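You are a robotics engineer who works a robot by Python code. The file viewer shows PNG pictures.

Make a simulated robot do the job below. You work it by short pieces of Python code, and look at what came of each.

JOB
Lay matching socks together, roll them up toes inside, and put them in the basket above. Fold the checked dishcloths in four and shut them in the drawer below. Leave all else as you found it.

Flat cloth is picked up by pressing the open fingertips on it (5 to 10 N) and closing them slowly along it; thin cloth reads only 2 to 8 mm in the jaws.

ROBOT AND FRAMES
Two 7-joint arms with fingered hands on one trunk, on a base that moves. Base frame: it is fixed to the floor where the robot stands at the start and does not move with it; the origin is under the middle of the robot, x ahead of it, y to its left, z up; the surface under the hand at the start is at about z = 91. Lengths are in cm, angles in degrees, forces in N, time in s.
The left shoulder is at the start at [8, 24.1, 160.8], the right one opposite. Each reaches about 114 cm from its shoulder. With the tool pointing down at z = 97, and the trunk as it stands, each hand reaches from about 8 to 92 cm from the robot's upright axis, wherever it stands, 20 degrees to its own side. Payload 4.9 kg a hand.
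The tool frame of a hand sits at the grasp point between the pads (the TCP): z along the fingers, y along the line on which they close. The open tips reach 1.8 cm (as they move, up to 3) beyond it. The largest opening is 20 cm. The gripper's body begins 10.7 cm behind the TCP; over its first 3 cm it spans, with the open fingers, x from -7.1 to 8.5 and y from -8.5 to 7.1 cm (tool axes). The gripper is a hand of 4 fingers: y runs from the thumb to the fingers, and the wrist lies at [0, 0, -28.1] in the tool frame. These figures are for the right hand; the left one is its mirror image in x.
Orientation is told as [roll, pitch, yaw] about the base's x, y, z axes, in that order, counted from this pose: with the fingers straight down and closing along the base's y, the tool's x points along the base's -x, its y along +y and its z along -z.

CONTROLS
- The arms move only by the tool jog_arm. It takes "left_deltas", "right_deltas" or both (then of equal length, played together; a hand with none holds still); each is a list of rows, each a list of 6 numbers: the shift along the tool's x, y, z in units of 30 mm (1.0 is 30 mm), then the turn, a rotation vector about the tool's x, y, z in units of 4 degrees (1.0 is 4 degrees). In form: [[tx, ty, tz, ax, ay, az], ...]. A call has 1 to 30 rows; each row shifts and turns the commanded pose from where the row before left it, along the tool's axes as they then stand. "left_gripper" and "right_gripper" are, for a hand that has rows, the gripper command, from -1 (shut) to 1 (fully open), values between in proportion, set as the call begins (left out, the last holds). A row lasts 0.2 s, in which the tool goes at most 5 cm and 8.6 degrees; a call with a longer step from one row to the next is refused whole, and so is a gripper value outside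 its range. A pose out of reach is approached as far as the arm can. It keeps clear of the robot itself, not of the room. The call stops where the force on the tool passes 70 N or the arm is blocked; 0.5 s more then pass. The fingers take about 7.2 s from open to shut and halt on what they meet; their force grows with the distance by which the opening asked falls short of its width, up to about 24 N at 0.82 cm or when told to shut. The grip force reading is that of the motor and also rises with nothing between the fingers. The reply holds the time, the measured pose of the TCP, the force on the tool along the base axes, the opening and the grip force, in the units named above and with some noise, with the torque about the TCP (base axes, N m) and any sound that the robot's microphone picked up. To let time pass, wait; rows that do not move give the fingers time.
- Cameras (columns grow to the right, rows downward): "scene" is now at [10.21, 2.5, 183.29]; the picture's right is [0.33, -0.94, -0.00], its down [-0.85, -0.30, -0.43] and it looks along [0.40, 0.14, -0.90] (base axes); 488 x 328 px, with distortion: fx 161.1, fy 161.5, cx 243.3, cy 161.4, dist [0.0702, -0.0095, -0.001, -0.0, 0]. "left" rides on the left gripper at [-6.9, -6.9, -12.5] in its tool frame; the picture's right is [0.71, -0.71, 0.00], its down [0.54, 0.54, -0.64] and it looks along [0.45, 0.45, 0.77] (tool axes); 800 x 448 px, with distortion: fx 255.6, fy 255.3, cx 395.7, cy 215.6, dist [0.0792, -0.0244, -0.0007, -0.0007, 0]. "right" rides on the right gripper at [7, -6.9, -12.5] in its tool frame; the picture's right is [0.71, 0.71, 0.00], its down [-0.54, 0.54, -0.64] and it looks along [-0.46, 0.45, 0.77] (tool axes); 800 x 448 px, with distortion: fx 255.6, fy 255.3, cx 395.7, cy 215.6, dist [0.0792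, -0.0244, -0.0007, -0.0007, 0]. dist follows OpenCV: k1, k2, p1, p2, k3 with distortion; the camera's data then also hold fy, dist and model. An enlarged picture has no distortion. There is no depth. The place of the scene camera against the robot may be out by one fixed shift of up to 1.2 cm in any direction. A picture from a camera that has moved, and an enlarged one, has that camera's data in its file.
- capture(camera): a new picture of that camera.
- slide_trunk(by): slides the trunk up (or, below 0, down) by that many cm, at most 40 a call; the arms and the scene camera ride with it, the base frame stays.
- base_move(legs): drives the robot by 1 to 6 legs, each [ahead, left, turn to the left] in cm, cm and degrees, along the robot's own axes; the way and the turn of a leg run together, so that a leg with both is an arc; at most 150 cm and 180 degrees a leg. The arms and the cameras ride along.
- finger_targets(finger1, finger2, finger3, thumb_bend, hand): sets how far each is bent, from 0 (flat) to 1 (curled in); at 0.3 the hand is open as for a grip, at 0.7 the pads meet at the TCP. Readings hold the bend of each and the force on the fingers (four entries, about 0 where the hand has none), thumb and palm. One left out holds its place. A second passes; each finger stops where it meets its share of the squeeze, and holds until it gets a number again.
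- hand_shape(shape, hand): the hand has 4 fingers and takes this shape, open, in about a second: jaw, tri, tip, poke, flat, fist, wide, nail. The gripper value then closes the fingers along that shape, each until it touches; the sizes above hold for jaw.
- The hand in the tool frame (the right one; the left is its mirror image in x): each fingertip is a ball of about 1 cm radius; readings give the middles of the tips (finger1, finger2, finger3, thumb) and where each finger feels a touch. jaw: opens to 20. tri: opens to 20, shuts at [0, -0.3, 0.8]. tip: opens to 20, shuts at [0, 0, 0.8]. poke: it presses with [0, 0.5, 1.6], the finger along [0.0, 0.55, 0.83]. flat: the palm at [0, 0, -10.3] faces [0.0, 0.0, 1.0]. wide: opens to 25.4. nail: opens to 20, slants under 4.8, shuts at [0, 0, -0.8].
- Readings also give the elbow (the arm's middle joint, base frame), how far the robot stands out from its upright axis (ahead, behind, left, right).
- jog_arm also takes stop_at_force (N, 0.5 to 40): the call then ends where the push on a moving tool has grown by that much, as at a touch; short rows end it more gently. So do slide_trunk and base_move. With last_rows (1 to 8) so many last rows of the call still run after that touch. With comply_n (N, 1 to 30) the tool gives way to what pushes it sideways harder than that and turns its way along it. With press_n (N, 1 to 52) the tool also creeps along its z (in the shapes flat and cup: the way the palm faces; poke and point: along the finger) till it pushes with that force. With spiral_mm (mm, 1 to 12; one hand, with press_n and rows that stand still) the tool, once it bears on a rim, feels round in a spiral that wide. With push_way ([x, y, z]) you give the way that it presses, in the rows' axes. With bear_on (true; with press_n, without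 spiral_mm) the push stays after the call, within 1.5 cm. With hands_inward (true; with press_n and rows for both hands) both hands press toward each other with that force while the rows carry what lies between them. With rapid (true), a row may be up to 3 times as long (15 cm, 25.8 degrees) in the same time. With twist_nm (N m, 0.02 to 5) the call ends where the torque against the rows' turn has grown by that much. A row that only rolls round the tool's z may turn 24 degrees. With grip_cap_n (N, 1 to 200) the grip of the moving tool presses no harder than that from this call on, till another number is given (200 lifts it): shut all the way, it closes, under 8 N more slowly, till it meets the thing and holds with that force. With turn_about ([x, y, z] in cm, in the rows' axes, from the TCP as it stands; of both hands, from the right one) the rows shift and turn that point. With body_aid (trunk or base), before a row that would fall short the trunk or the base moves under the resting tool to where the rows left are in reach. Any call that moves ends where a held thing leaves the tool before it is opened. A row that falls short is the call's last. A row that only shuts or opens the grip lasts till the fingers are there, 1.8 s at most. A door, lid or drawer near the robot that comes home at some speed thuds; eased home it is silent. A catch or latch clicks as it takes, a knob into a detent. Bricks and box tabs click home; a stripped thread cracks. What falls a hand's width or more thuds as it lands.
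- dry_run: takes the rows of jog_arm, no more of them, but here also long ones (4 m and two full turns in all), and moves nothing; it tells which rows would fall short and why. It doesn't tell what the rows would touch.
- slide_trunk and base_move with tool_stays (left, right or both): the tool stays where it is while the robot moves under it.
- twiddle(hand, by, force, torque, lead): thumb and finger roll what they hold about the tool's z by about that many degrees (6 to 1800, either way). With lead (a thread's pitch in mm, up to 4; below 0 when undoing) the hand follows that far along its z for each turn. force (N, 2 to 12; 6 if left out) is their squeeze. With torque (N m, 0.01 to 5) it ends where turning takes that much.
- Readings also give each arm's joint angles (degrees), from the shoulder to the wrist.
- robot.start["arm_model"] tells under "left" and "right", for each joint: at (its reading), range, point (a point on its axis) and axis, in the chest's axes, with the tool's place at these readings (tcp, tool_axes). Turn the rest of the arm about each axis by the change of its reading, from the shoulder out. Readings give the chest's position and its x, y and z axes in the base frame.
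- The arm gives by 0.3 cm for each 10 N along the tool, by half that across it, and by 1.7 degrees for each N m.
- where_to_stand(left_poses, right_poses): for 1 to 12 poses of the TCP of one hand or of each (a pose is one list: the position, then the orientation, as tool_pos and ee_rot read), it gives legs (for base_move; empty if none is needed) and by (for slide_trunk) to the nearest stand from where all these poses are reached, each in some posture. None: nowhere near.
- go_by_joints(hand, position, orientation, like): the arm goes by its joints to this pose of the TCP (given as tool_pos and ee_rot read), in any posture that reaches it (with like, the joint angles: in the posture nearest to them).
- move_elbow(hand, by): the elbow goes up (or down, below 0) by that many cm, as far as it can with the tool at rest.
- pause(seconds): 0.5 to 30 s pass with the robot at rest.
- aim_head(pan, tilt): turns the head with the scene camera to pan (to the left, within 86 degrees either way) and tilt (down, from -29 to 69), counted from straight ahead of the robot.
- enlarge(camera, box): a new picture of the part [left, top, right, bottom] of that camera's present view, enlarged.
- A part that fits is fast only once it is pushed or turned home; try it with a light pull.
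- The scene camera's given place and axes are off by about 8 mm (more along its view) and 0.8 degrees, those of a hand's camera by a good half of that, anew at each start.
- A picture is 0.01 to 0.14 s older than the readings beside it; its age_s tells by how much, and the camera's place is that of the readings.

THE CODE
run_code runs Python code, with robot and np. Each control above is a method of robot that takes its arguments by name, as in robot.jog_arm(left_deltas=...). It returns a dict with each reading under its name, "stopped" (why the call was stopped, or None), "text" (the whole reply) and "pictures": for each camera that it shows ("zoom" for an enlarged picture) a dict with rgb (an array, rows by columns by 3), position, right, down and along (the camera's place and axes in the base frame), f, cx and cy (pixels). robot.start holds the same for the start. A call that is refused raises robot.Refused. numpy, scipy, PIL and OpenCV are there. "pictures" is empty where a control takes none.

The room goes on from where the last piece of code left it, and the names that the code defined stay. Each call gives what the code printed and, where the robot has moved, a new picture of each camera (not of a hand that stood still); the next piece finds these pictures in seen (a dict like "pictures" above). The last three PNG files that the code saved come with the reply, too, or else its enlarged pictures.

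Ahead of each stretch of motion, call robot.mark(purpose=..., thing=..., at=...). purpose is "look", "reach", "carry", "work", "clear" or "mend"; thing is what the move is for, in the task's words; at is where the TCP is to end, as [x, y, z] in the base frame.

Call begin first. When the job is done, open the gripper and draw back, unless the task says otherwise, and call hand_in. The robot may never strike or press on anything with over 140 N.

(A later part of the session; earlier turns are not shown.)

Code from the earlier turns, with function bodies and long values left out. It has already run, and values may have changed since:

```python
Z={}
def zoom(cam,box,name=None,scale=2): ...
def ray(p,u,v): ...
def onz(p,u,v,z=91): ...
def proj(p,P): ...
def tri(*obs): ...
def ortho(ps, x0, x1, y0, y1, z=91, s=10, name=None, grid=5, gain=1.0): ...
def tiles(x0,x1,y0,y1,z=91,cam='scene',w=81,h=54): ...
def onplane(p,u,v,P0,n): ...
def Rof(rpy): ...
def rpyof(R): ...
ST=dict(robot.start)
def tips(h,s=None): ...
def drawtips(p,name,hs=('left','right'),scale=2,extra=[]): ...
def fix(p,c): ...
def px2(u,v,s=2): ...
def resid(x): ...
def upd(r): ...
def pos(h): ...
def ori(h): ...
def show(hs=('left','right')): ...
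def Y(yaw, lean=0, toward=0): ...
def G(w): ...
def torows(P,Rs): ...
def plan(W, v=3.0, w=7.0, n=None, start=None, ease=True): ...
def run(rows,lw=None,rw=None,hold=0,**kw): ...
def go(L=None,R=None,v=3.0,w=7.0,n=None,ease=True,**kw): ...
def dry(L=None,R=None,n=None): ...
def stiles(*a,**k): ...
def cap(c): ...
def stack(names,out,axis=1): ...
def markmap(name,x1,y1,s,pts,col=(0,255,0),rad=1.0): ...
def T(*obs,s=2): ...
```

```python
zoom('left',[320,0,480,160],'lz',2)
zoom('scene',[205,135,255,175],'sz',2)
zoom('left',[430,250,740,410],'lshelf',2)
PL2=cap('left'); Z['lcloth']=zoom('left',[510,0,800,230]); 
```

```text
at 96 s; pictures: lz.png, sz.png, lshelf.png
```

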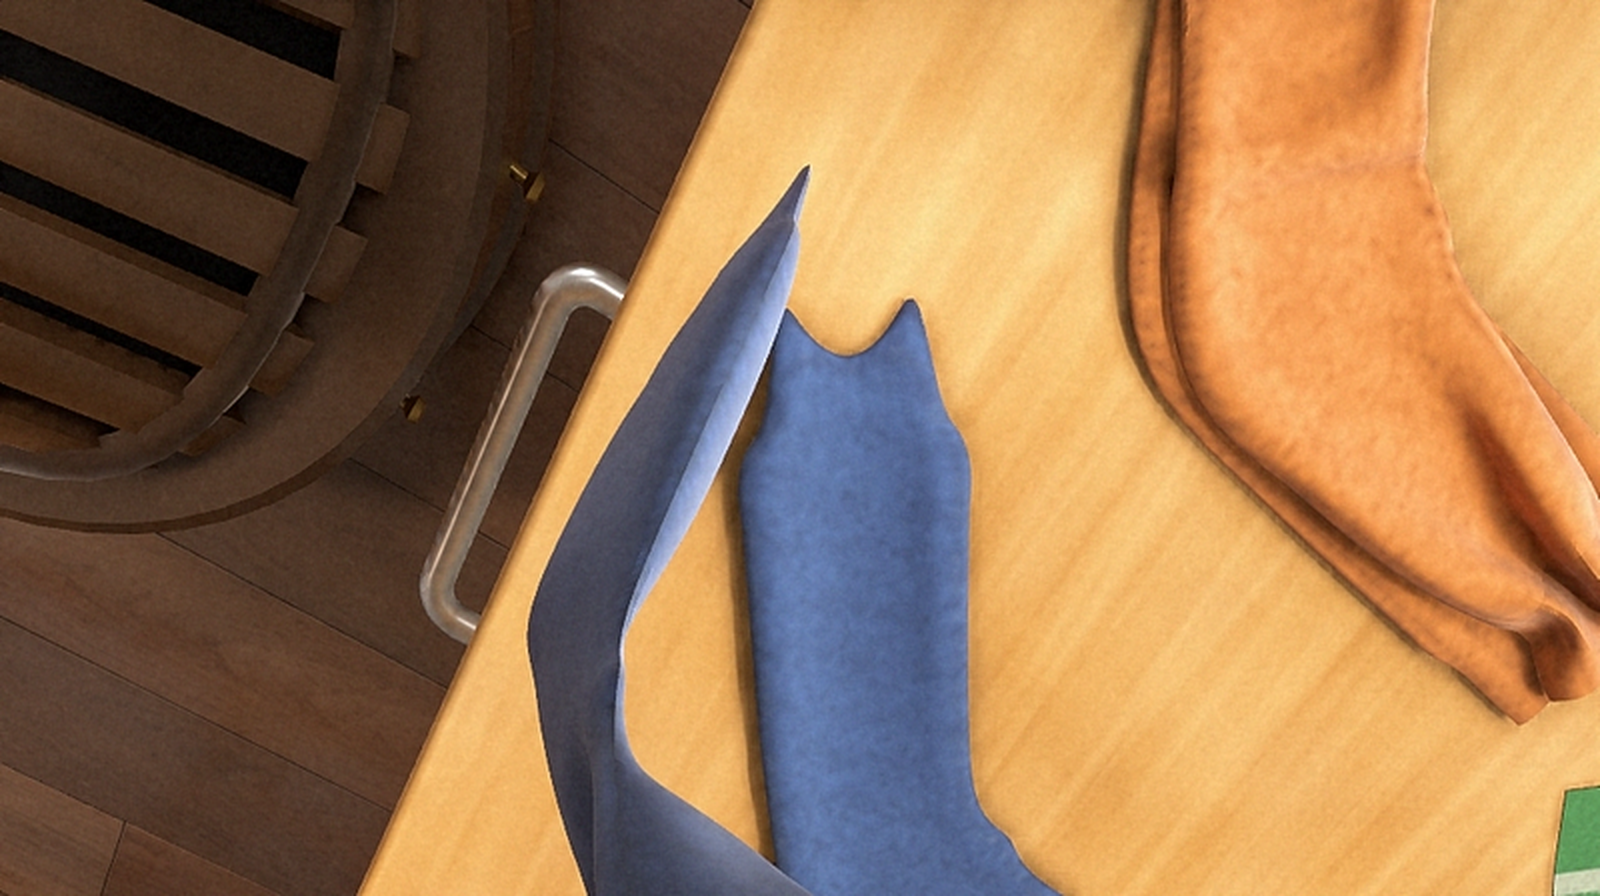

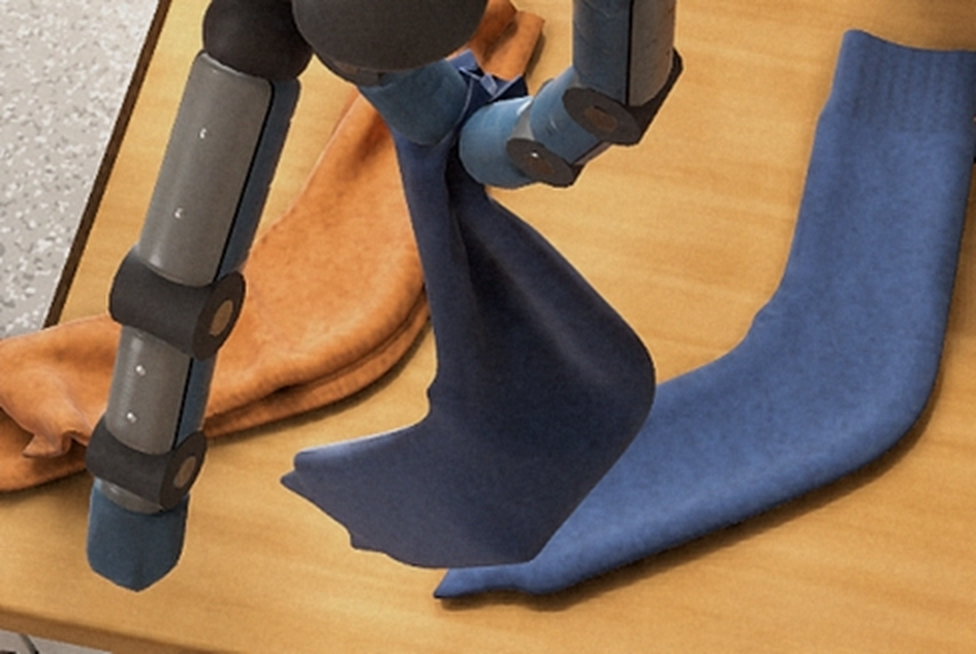

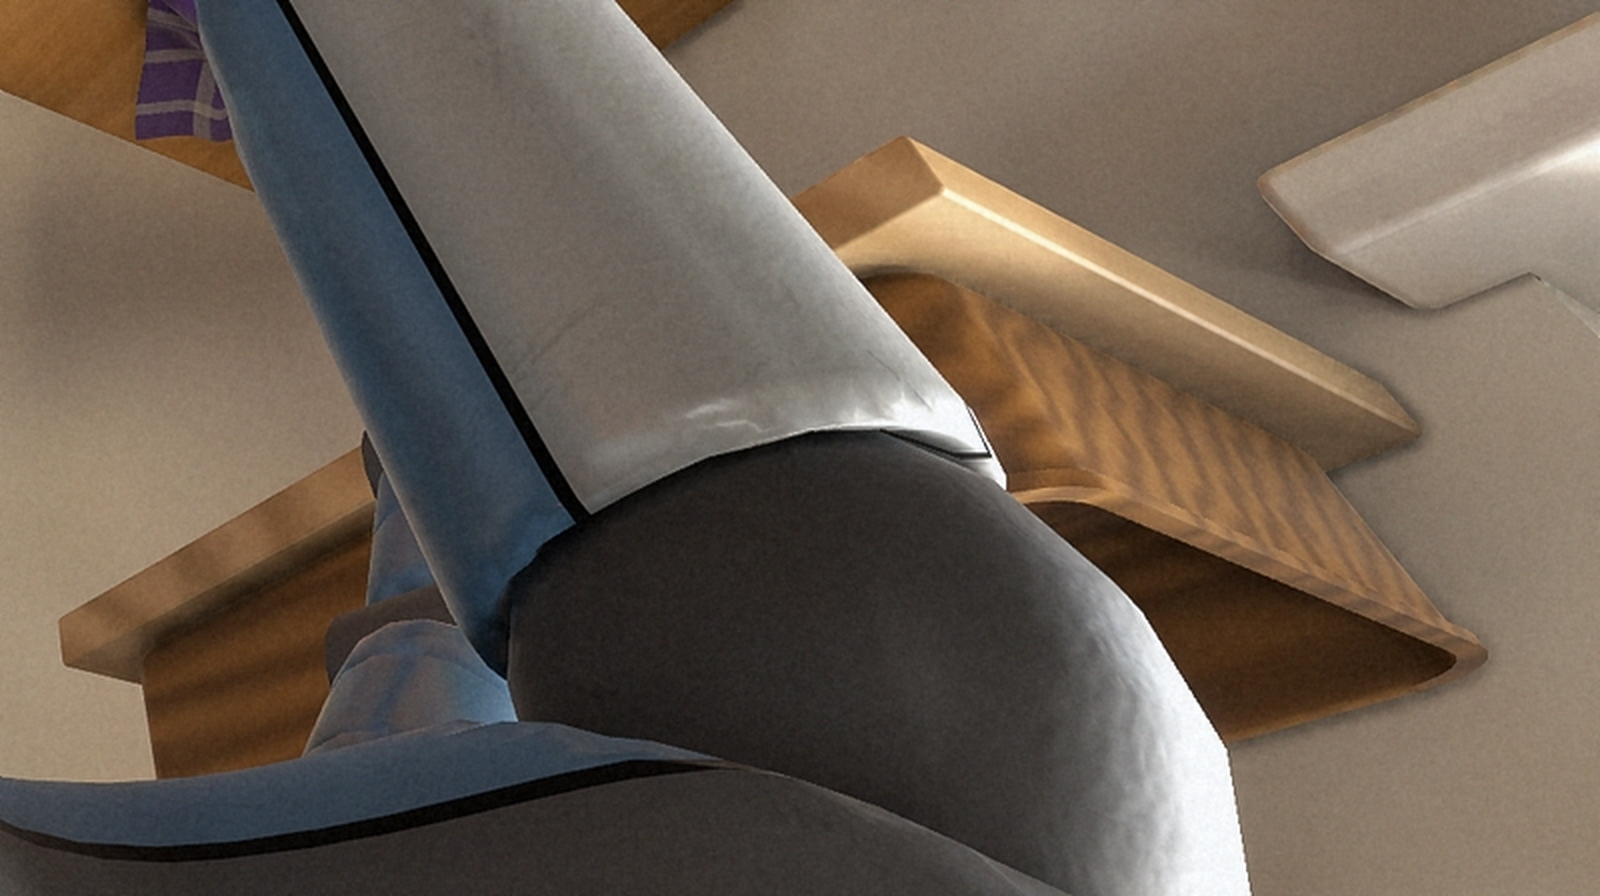

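```python
print('horn in',T(('lz',808,167),('sz',281,480)))
print('heel out',T(('lz',527,640),('sz',655,375)))
print('heel in',T(('lz',620,650),('sz',430,390)))
print('lower horn out',T(('lz',787,309),('sz',434,597)), onz(Z['lz'],*px2(910,298),91.5))
print('shelf fl top',T(('lshelf',945,190),('basket',123,477)),'under',T(('lshelf',905,137),('basket',123,498)))
print('shelf fr top',T(('lshelf',62,663),('basket',820,592)))
print('shelf bl top',T(('lshelf',1420,432),('basket',205,178)))
print('basket bl rim',T(('lshelf',1487,655),('basket',252,103)),'fl rim',T(('lshelf',1085,487),('basket',180,365)))
print('handle',T(('lz',560,290),('c',467,443)),T(('lz',440,595),('c',590,469)))
zoom('scene',[205,135,255,175],'sz2',1)
```

```text
horn in (array([ 38.36,  26.37, 103.18]), [0.09, 0.09])
heel out (array([ 40.53,  16.51, 109.35]), [2.89, 2.89])
heel in (array([ 39.1 ,  20.43, 112.84]), [0.04, 0.04])
lower horn out (array([40.46, 22.93, 90.59]), [0.12, 0.12]) [42.85 25.08 91.5 ]
shelf fl top (array([ 74.85,  22.51, 115.79]), [0.04, 0.04]) under (array([ 75.01,  22.5 , 114.12]), [0.01, 0.01])
shelf fr top (array([ 79.49, -13.19, 115.31]), [0.0, 0.0])
shelf bl top (array([ 98.25,  25.31, 115.7 ]), [0.02, 0.02])
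basket bl rim (array([ 97.62,  22.88, 121.22]), [0.11, 0.11]) fl rim (array([ 77.4 ,  20.65, 121.52]), [0.26, 0.26])
handle (array([35.24, 17.94, 81.23]), [0.25, 0.25]) (array([36.88,  6.79, 79.79]), [0.14, 0.14])
at 99 s; pictures: sz2.png
```

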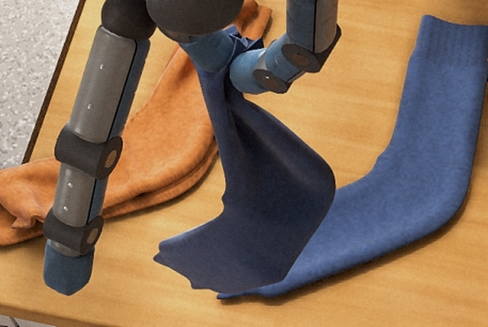

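```python
zoom('right',[640,270,800,448],'rz',2)
print('a',T(('lz',808,167),('sz',355,547)))
print('b',T(('lz',793,220),('sz',281,480)))
print('c',T(('lz',793,220),('sz',295,457)))
print(Z['lz']['position'])
```

```text
a (array([39.23, 25.58, 95.33]), [0.55, 0.55])
b (array([ 38.28,  25.87, 104.23]), [0.26, 0.26])
c (array([ 38.54,  25.71, 105.08]), [0.13, 0.13])
[ 36.14  28.55 136.46]
at 102 s; pictures: rz.png
```

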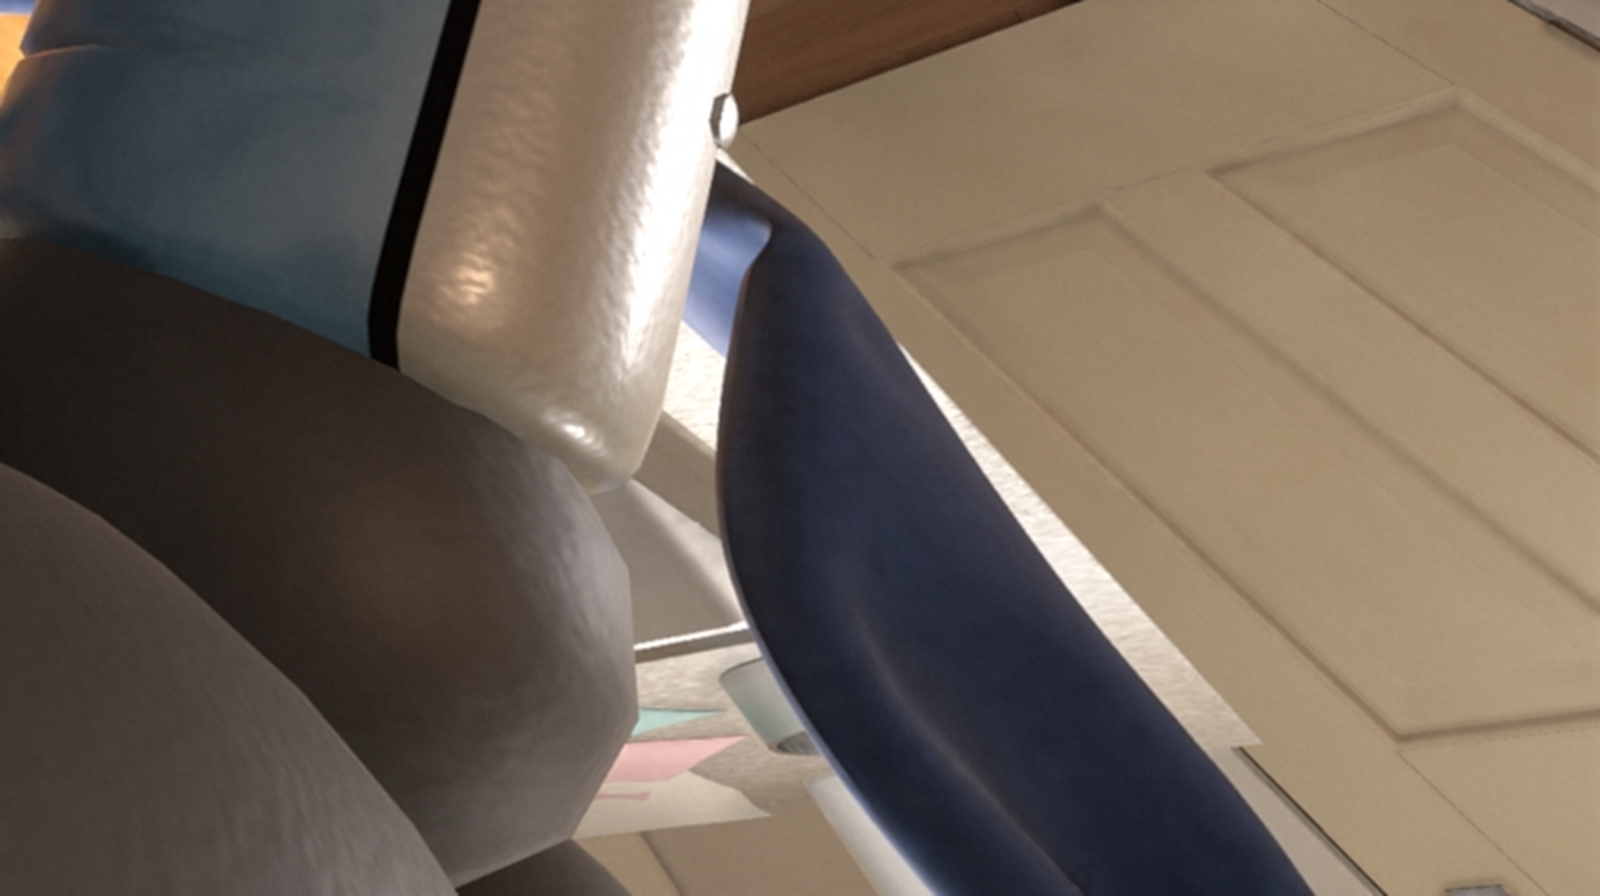

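```python
print('outer shoulder',T(('rz',770,228),('sz',440,567)),T(('rz',770,228),('sz',385,553)))
print('inner shoulder',T(('rz',828,248),('sz',295,457)),T(('rz',828,248),('sz',295,457),('lz',793,220)))
print('outer',T(('rz',735,310),('sz',530,562)))
for z in (96,98,100,102): print(z,[onz(fix(Z['sz'],'scene'),*px2(u,v),z)[:2] for u,v in [(281,480),(355,547),(295,457),(440,567)]], onz(Z['lz'],*px2(808,167),z)[:2])
```

```text
outer shoulder (array([ 37.51,  20.44, 103.11]), [0.19, 0.19]) (array([ 37.4 ,  22.37, 102.54]), [0.02, 0.02])
inner shoulder (array([ 37.85,  25.71, 102.87]), [1.56, 1.56]) (array([ 38.11,  25.65, 102.87]), [1.77, 1.35, 0.48])
outer (array([ 38.66,  17.61, 104.94]), [0.86, 0.86])
96 [array([40.96, 28.49]), array([39.44, 25.07]), array([41.94, 28.36]), array([39.71, 21.99])] [38.76 25.97]
98 [array([40.25, 27.89]), array([38.78, 24.54]), array([41.21, 27.76]), array([39.04, 21.54])] [38.63 26.1 ]
100 [array([39.55, 27.28]), array([38.11, 24.02]), array([40.49, 27.16]), array([38.36, 21.09])] [38.5  26.23]
102 [array([38.85, 26.68]), array([37.44, 23.49]), array([39.76, 26.56]), array([37.69, 20.63])] [38.37 26.35]
at 102 s; pictures: none, as the robot has not moved
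```

```python
r=go(L=[((42.2,18.6,120),Y(-200)),((43.0,18.0,116.7),Y(-203)),((47.5,17.0,113.4),Y(-200)),((52.0,16.0,109.5),Y(-195))],v=1.3,w=4)
show(['left'])
zoom('scene',[205,125,275,180],'sz',2)
zoom('left',[250,0,520,240],'lz',1)
```

```text
t 106.9 stopped None
  left p [52.03, 16.01, 109.46] rpy [-0.2, -0.2, 164.7] F [-1.4, 0.7, 0.8] w 12.64 g 0.1 ff [0.0, 0.1, 0.2, 0.0, 0.1, 0.0]
     j [52.9, 66.1, -108.3, 120.4, 60.3, -87.8, -33.2] elb [35.5, 53.9, 141.5] tips [[-14.11, -0.07, -1.01], [-0.04, 1.52, 0.9], [13.97, -0.07, -0.99], [0.02, -0.29, 0.39]]
at 107 s; pictures: scene, left, sz.png, lz.png
```

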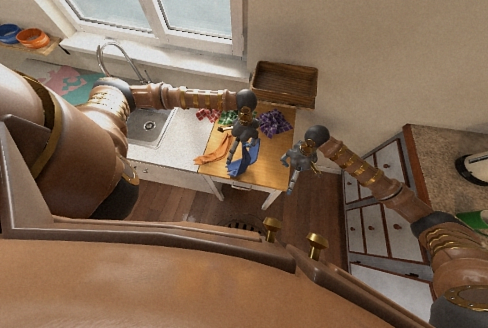

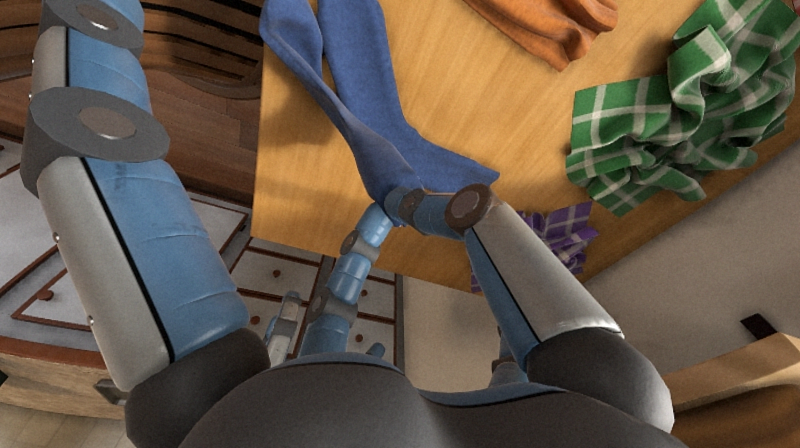

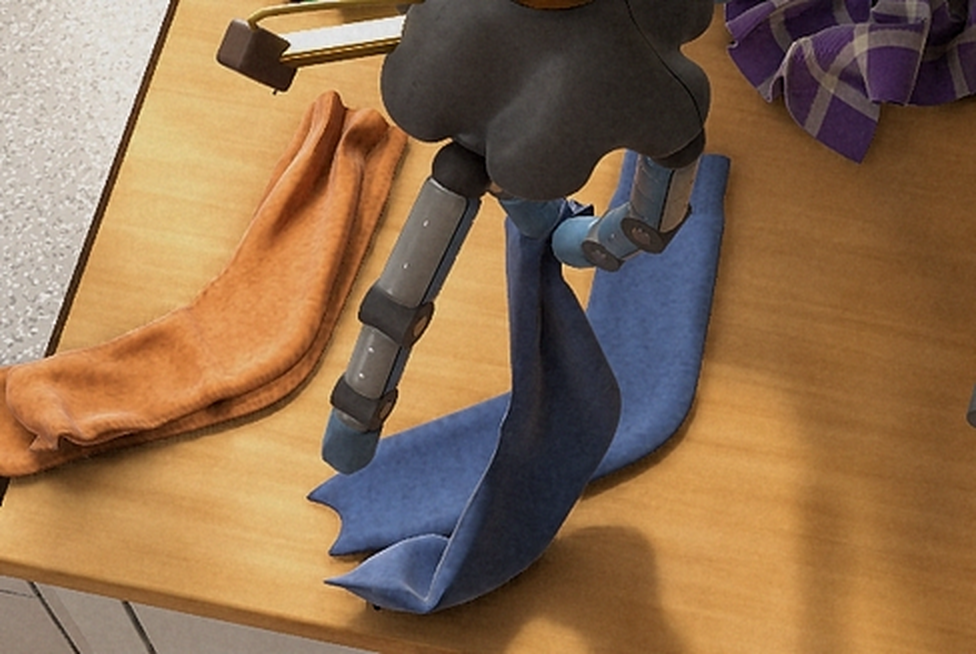

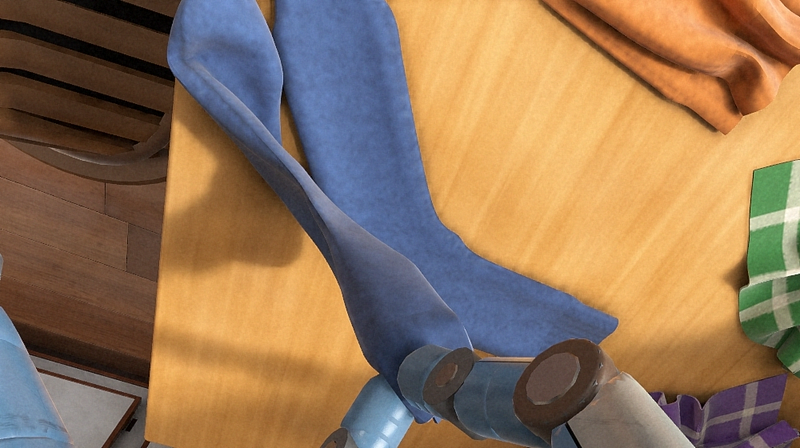

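```python
robot.mark(purpose='mend',thing='blue sock',at=[44,21,120])
r=go(L=[((49,18.5,115.5),Y(-195)),((44.0,21.0,120),Y(-195))],v=1.3,w=4,hold=3)
show(['left'])
zoom('scene',[200,125,270,180],'sz',2)
zoom('left',[280,0,520,200],'lz',2)
zoom('right',[560,200,800,448],'rz',1)
```

```text
t 111.0 stopped None
  left p [43.89, 21.04, 119.96] rpy [-0.1, 0.0, 165.1] F [0.4, 0.1, 1.1] w 12.64 g 0.1 ff [0.0, 0.0, 0.0, 0.0, 0.0, 0.0]
     j [63.6, 72.7, -104.0, 139.5, 68.0, -94.5, -27.8] elb [30.4, 60.3, 146.6] tips [[-14.11, -0.07, -1.01], [-0.04, 1.52, 0.9], [13.97, -0.07, -0.99], [0.02, -0.29, 0.39]]
at 112 s; pictures: scene, left, sz.png, lz.png, rz.png
```

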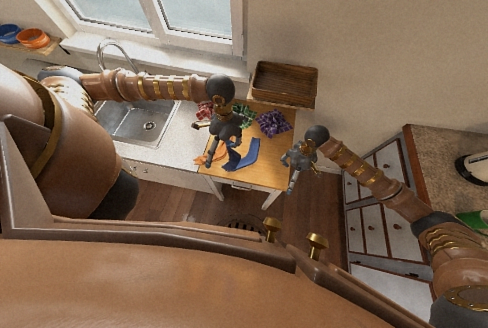

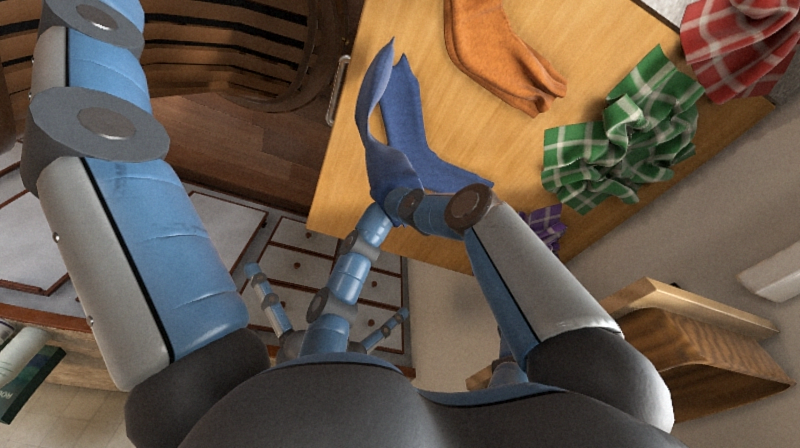

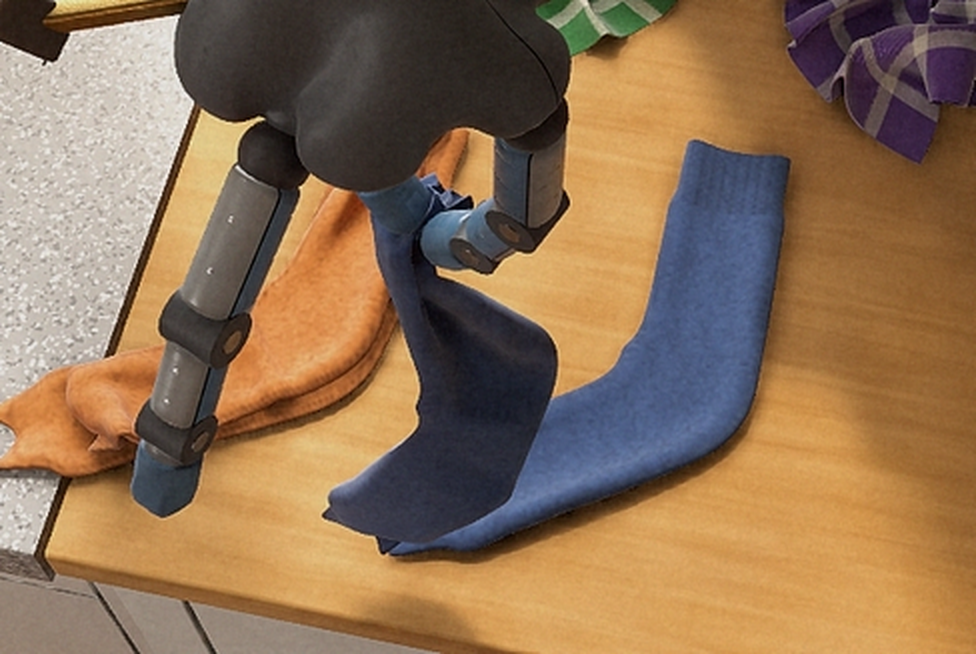

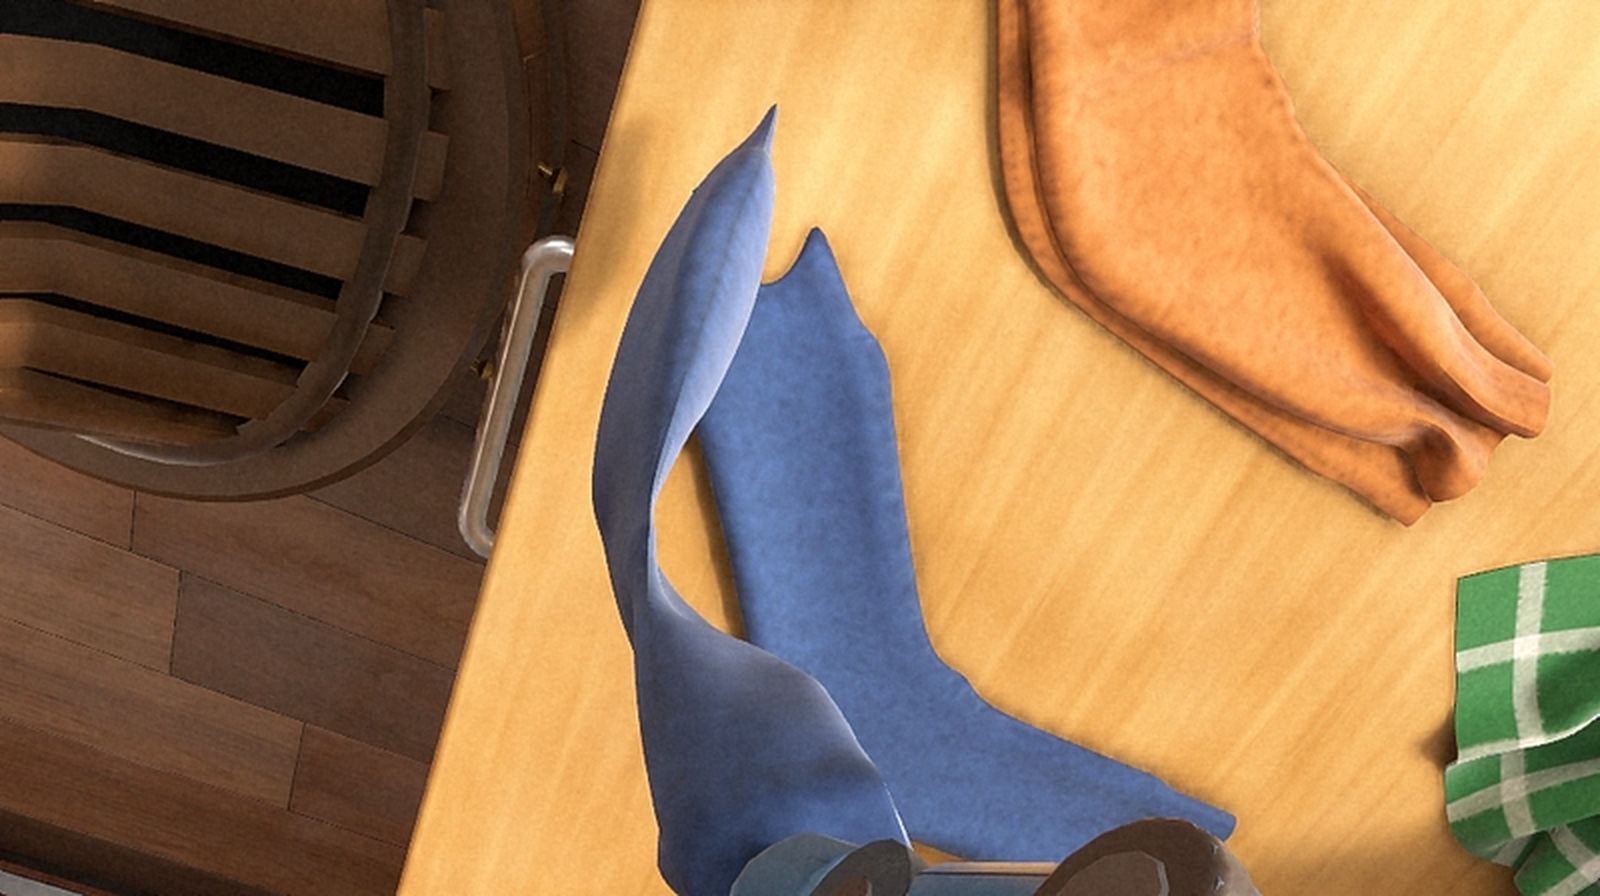

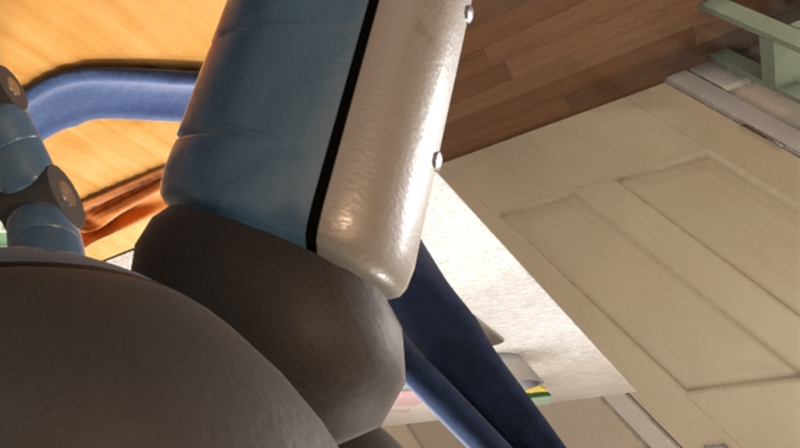

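```python
print('inner',T(('lz',777,103),('sz',322,515)),'outer',T(('lz',694,189),('sz',383,555)),'heel in',T(('lz',652,520),('sz',417,408)), 'shoulder',T(('lz',768,150),('sz',330,497)))
print(onz(Z['lz'],*px2(816,227),91.5))
```

```text
inner (array([40.59, 26.86, 91.73]), [0.28, 0.28]) outer (array([39.75, 23.6 , 90.58]), [0.55, 0.55]) heel in (array([ 41.26,  20.56, 107.5 ]), [0.17, 0.17]) shoulder (array([40.75, 26.08, 94.41]), [0.22, 0.22])
[42.86 25.05 91.5 ]
at 112 s; pictures: none, as the robot has not moved
```

```python
r=go(L=[((41.5,21.4,121),Y(-195)),((37.8,21.8,120.5),Y(-197)),((37.8,21.8,118),None),((45,20.4,117.3),None),((51,18.3,113),Y(-195))],v=1.4,w=4)
show(['left'])
zoom('scene',[200,125,270,180],'sz',2)
zoom('left',[250,0,520,240],'lz',1)
```

```text
t 117.5 stopped None
  left p [38.51, 21.7, 120.61] rpy [0.2, -0.3, 163.6] F [1.3, -0.2, 1.0] w 12.64 g 0.2 ff [0.0, 0.0, 0.0, 0.1, 0.1, 0.0]
     j [67.6, 72.9, -107.0, 147.0, 66.8, -95.4, -25.6] elb [27.79, 61.8, 146.5] tips [[-14.11, -0.07, -1.01], [-0.04, 1.52, 0.9], [13.97, -0.07, -0.99], [0.02, -0.29, 0.39]]
at 118 s; pictures: scene, left, sz.png, lz.png
```

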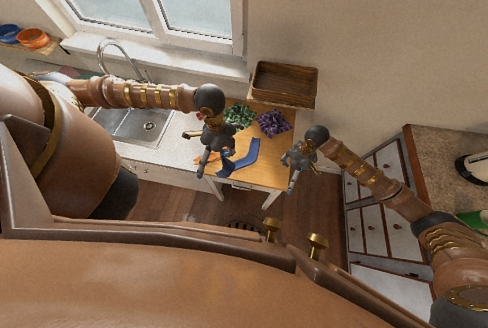

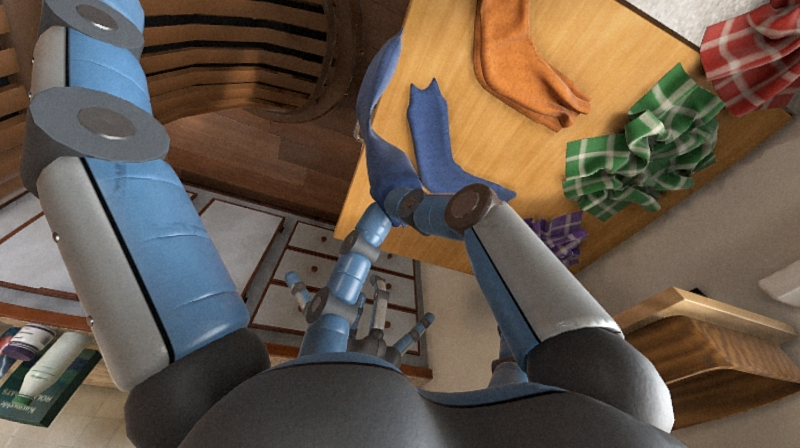

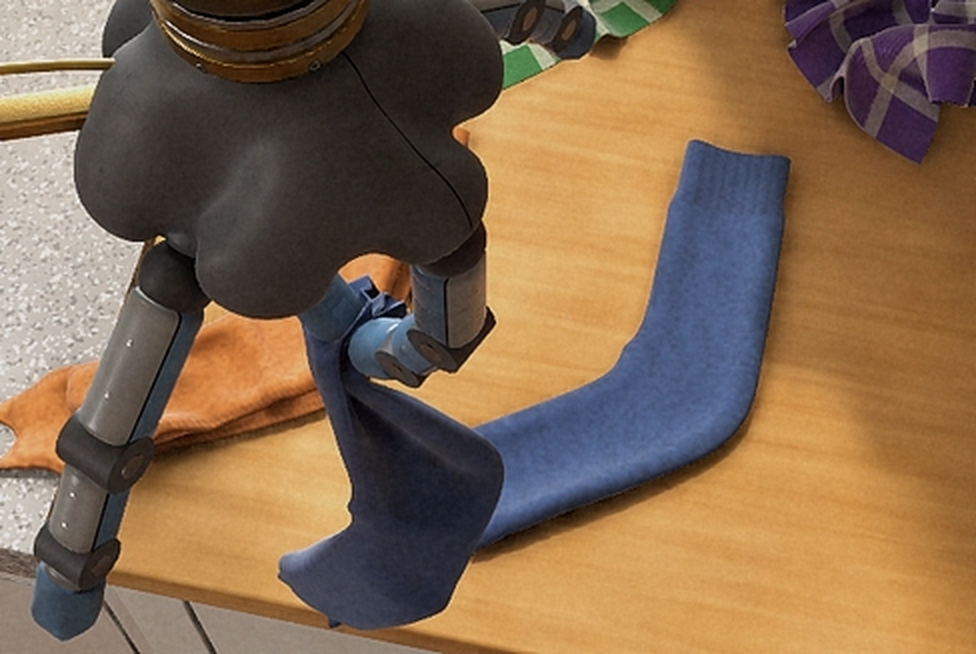

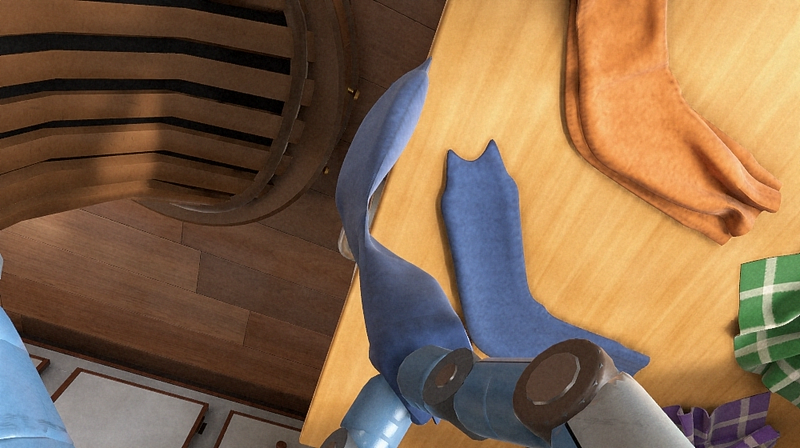

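```python
print(r['text'].split('head pan')[-1])
def run(rows,lw=None,rw=None,hold=0,**kw):
    rows={h:list(r)+[[0.]*6]*hold for h,r in rows.items()}
    N=len(next(iter(rows.values()))); k=int(np.ceil(N/30)); cuts=np.linspace(0,N,k+1).round().astype(int)
    for i in range(k):
        a={h+'_deltas':r[cuts[i]:cuts[i+1]] for h,r in rows.items()}
        if i==0:
            if lw is not None: a['left_gripper']=G(lw)
            if rw is not None: a['right_gripper']=G(rw)
        r=upd(robot.jog_arm(**a,**kw))
        tail=r['text'].split('head pan')[-1].split('\n',1)[1:]
        if tail and tail[0].strip(): print('NOTE:',tail[0])
        if r['stopped'] or (tail and 'short' in tail[0]): print('STOPPED:',r['stopped']); break
    return r
r=go(L=[((38.5,21.7,118),None),((45,20.4,117.3),None),((51,18.3,113),Y(-195))],v=1.4,w=4)
show(['left'])
zoom('scene',[200,125,270,180],'sz',2)
zoom('left',[250,0,520,240],'lz',1)
```

```text
, tilt: [19.4, 64.6]
t 124.5 stopped None
  left p [51.0, 18.21, 113.05] rpy [0.0, 0.4, 164.9] F [-0.5, -1.0, 1.2] w 12.64 g 0.0 ff [0.1, 0.1, 0.0, 0.0, 0.0, 0.0]
     j [56.7, 68.4, -106.5, 125.3, 62.5, -89.6, -33.2] elb [33.9, 56.3, 143.3] tips [[-14.11, -0.07, -1.01], [-0.04, 1.52, 0.9], [13.97, -0.07, -0.99], [0.02, -0.29, 0.39]]
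at 125 s; pictures: scene, left, sz.png, lz.png
```

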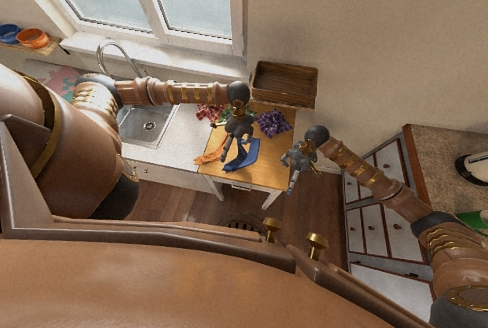

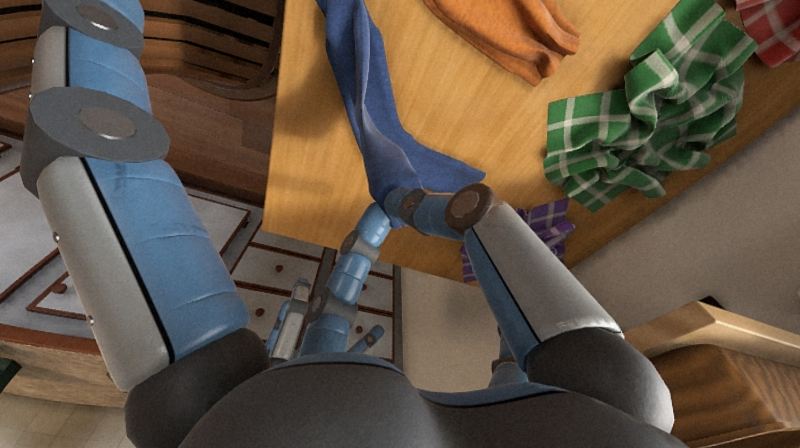

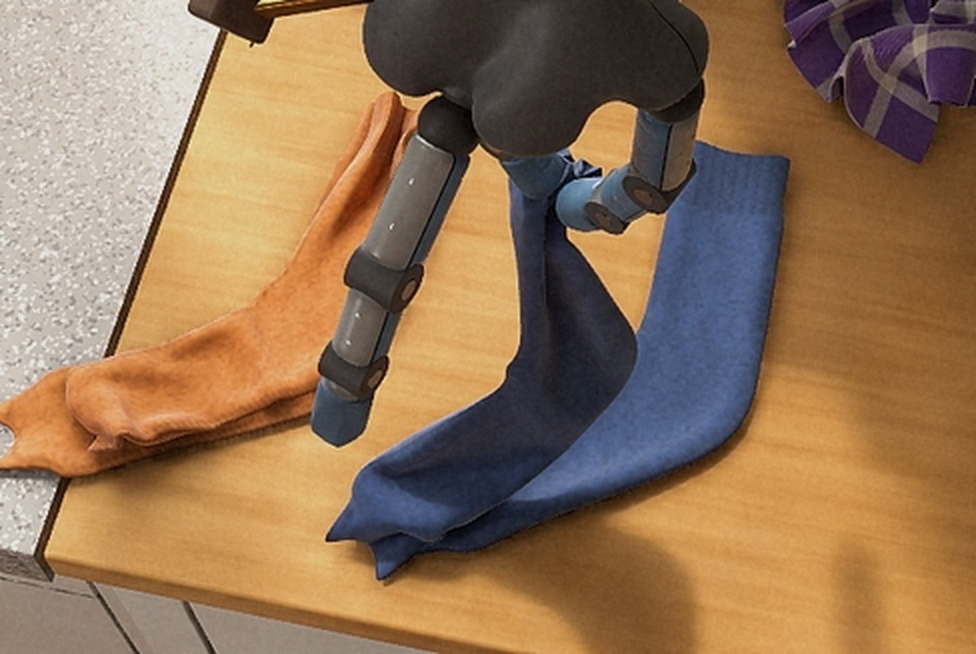

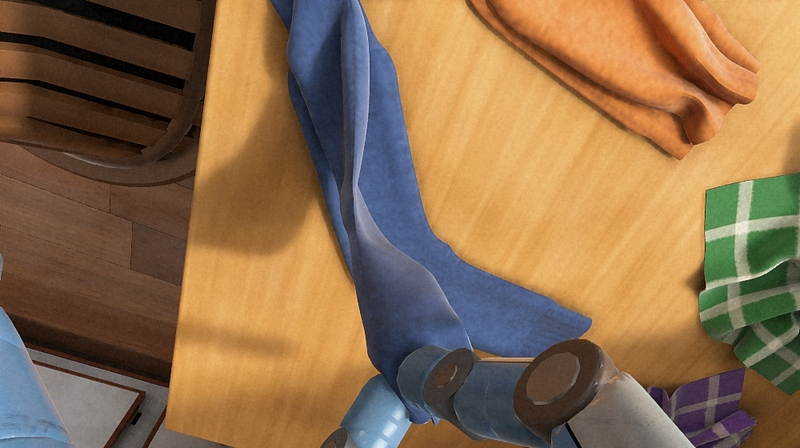

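```python
robot.mark(purpose='carry',thing='blue sock',at=[66.3,13.7,94.3])
r=go(L=[((56.5,15.6,108.3),Y(-190)),((62,13.6,101.5),Y(-182)),((66.2,13.6,94.6),Y(-174))],v=1.8,w=4)
show(['left'])
zoom('scene',[200,125,270,180],'sz',2)
```

```text
t 129.2 stopped None
  left p [66.16, 13.68, 94.67] rpy [0.0, 0.1, -174.1] F [-0.8, -0.6, 1.2] w 12.64 g 0.0 ff [0.0, 0.1, 0.0, 0.0, 0.1, 0.1]
     j [38.0, 56.1, -102.4, 83.7, 56.4, -76.0, -30.4] elb [39.4, 43.5, 135.1] tips [[-14.11, -0.07, -1.01], [-0.04, 1.52, 0.9], [13.97, -0.07, -0.99], [0.02, -0.29, 0.39]]
at 129 s; pictures: scene, left, sz.png
```

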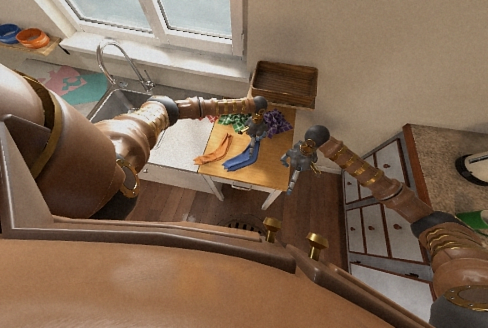

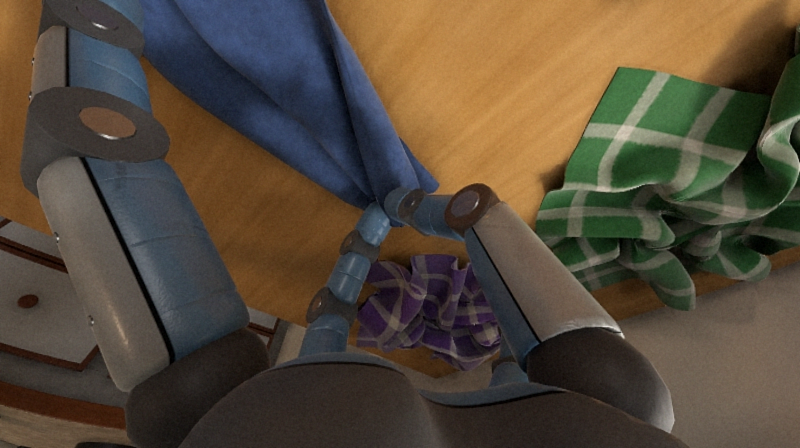

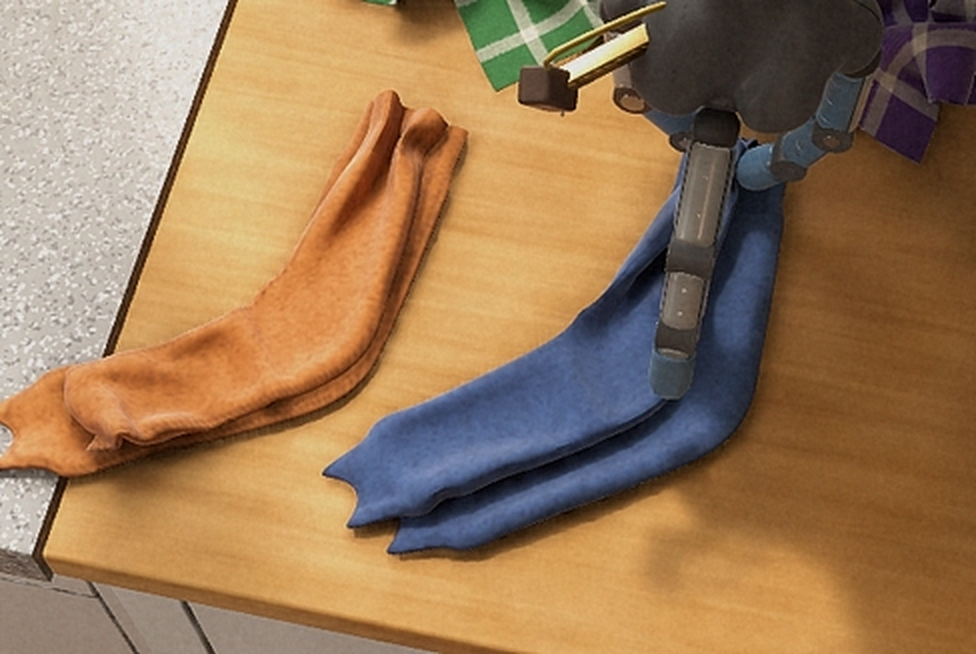

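```python
robot.mark(purpose='mend',thing='blue sock',at=[66.2,13.5,94.3])
r=go(L=[((61,13.0,103),Y(-180)),((52,13.0,113.5),Y(-186)),((50.5,11.8,114.5),Y(-186))],v=2.2,w=4)
show(['left'])
zoom('scene',[200,125,270,180],'sz',2)
```

```text
t 132.9 stopped None
  left p [50.61, 11.69, 114.53] rpy [-0.1, -0.1, 174.4] F [-0.2, -0.2, 0.1] w 12.64 g 0.1 ff [0.1, 0.0, 0.1, 0.0, 0.0, 0.0]
     j [48.0, 65.0, -102.0, 124.5, 62.7, -95.0, -17.6] elb [37.9, 51.2, 141.2] tips [[-14.11, -0.07, -1.01], [-0.04, 1.52, 0.9], [13.97, -0.07, -0.99], [0.02, -0.29, 0.39]]
at 133 s; pictures: scene, left, sz.png
```

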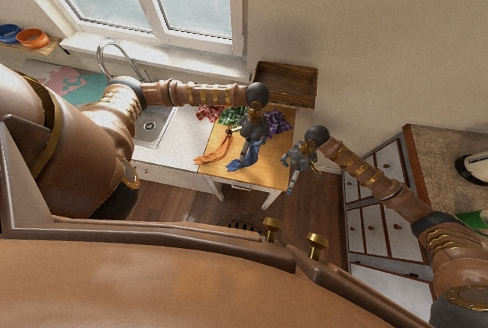

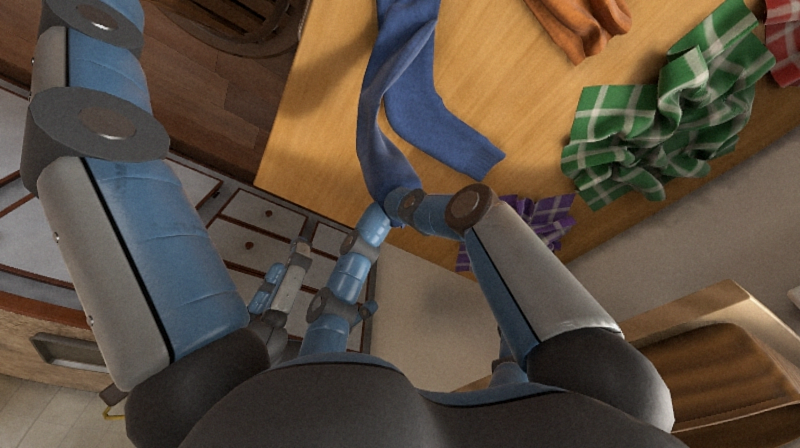

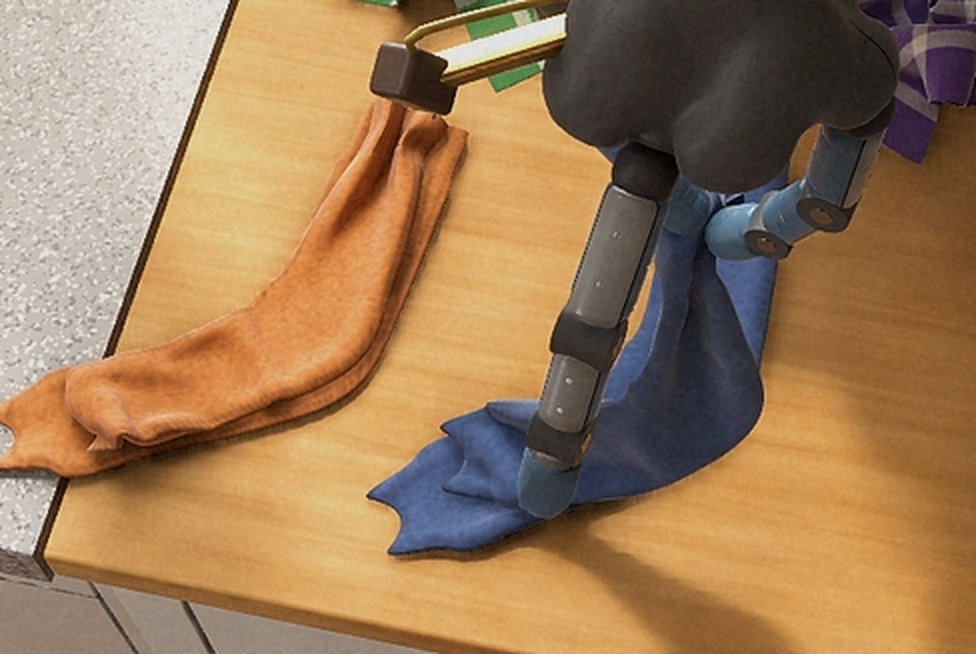

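```python
robot.mark(purpose='carry',thing='blue sock',at=[68.3,13.4,94.5])
r=go(L=[((53.5,12.2,111),Y(-186)),((59,12.4,105),Y(-183,2,180)),((64,12.8,99.5),Y(-178,4,180)),((68.3,13.4,94.6),Y(-174,4,180))],v=1.8,w=4)
show(['left'])
zoom('scene',[200,125,270,180],'sz',2)
```

```text
t 137.8 stopped None
  left p [68.3, 13.45, 94.57] rpy [0.4, 4.0, -174.4] F [-0.3, -0.8, 0.7] w 12.64 g 0.1 ff [0.0, 0.1, 0.0, 0.1, 0.0, 0.1]
     j [37.5, 56.0, -102.1, 82.9, 53.0, -73.5, -30.0] elb [39.5, 43.1, 135.1] tips [[-14.11, -0.07, -1.01], [-0.04, 1.52, 0.9], [13.97, -0.07, -0.99], [0.02, -0.29, 0.39]]
at 138 s; pictures: scene, left, sz.png
```

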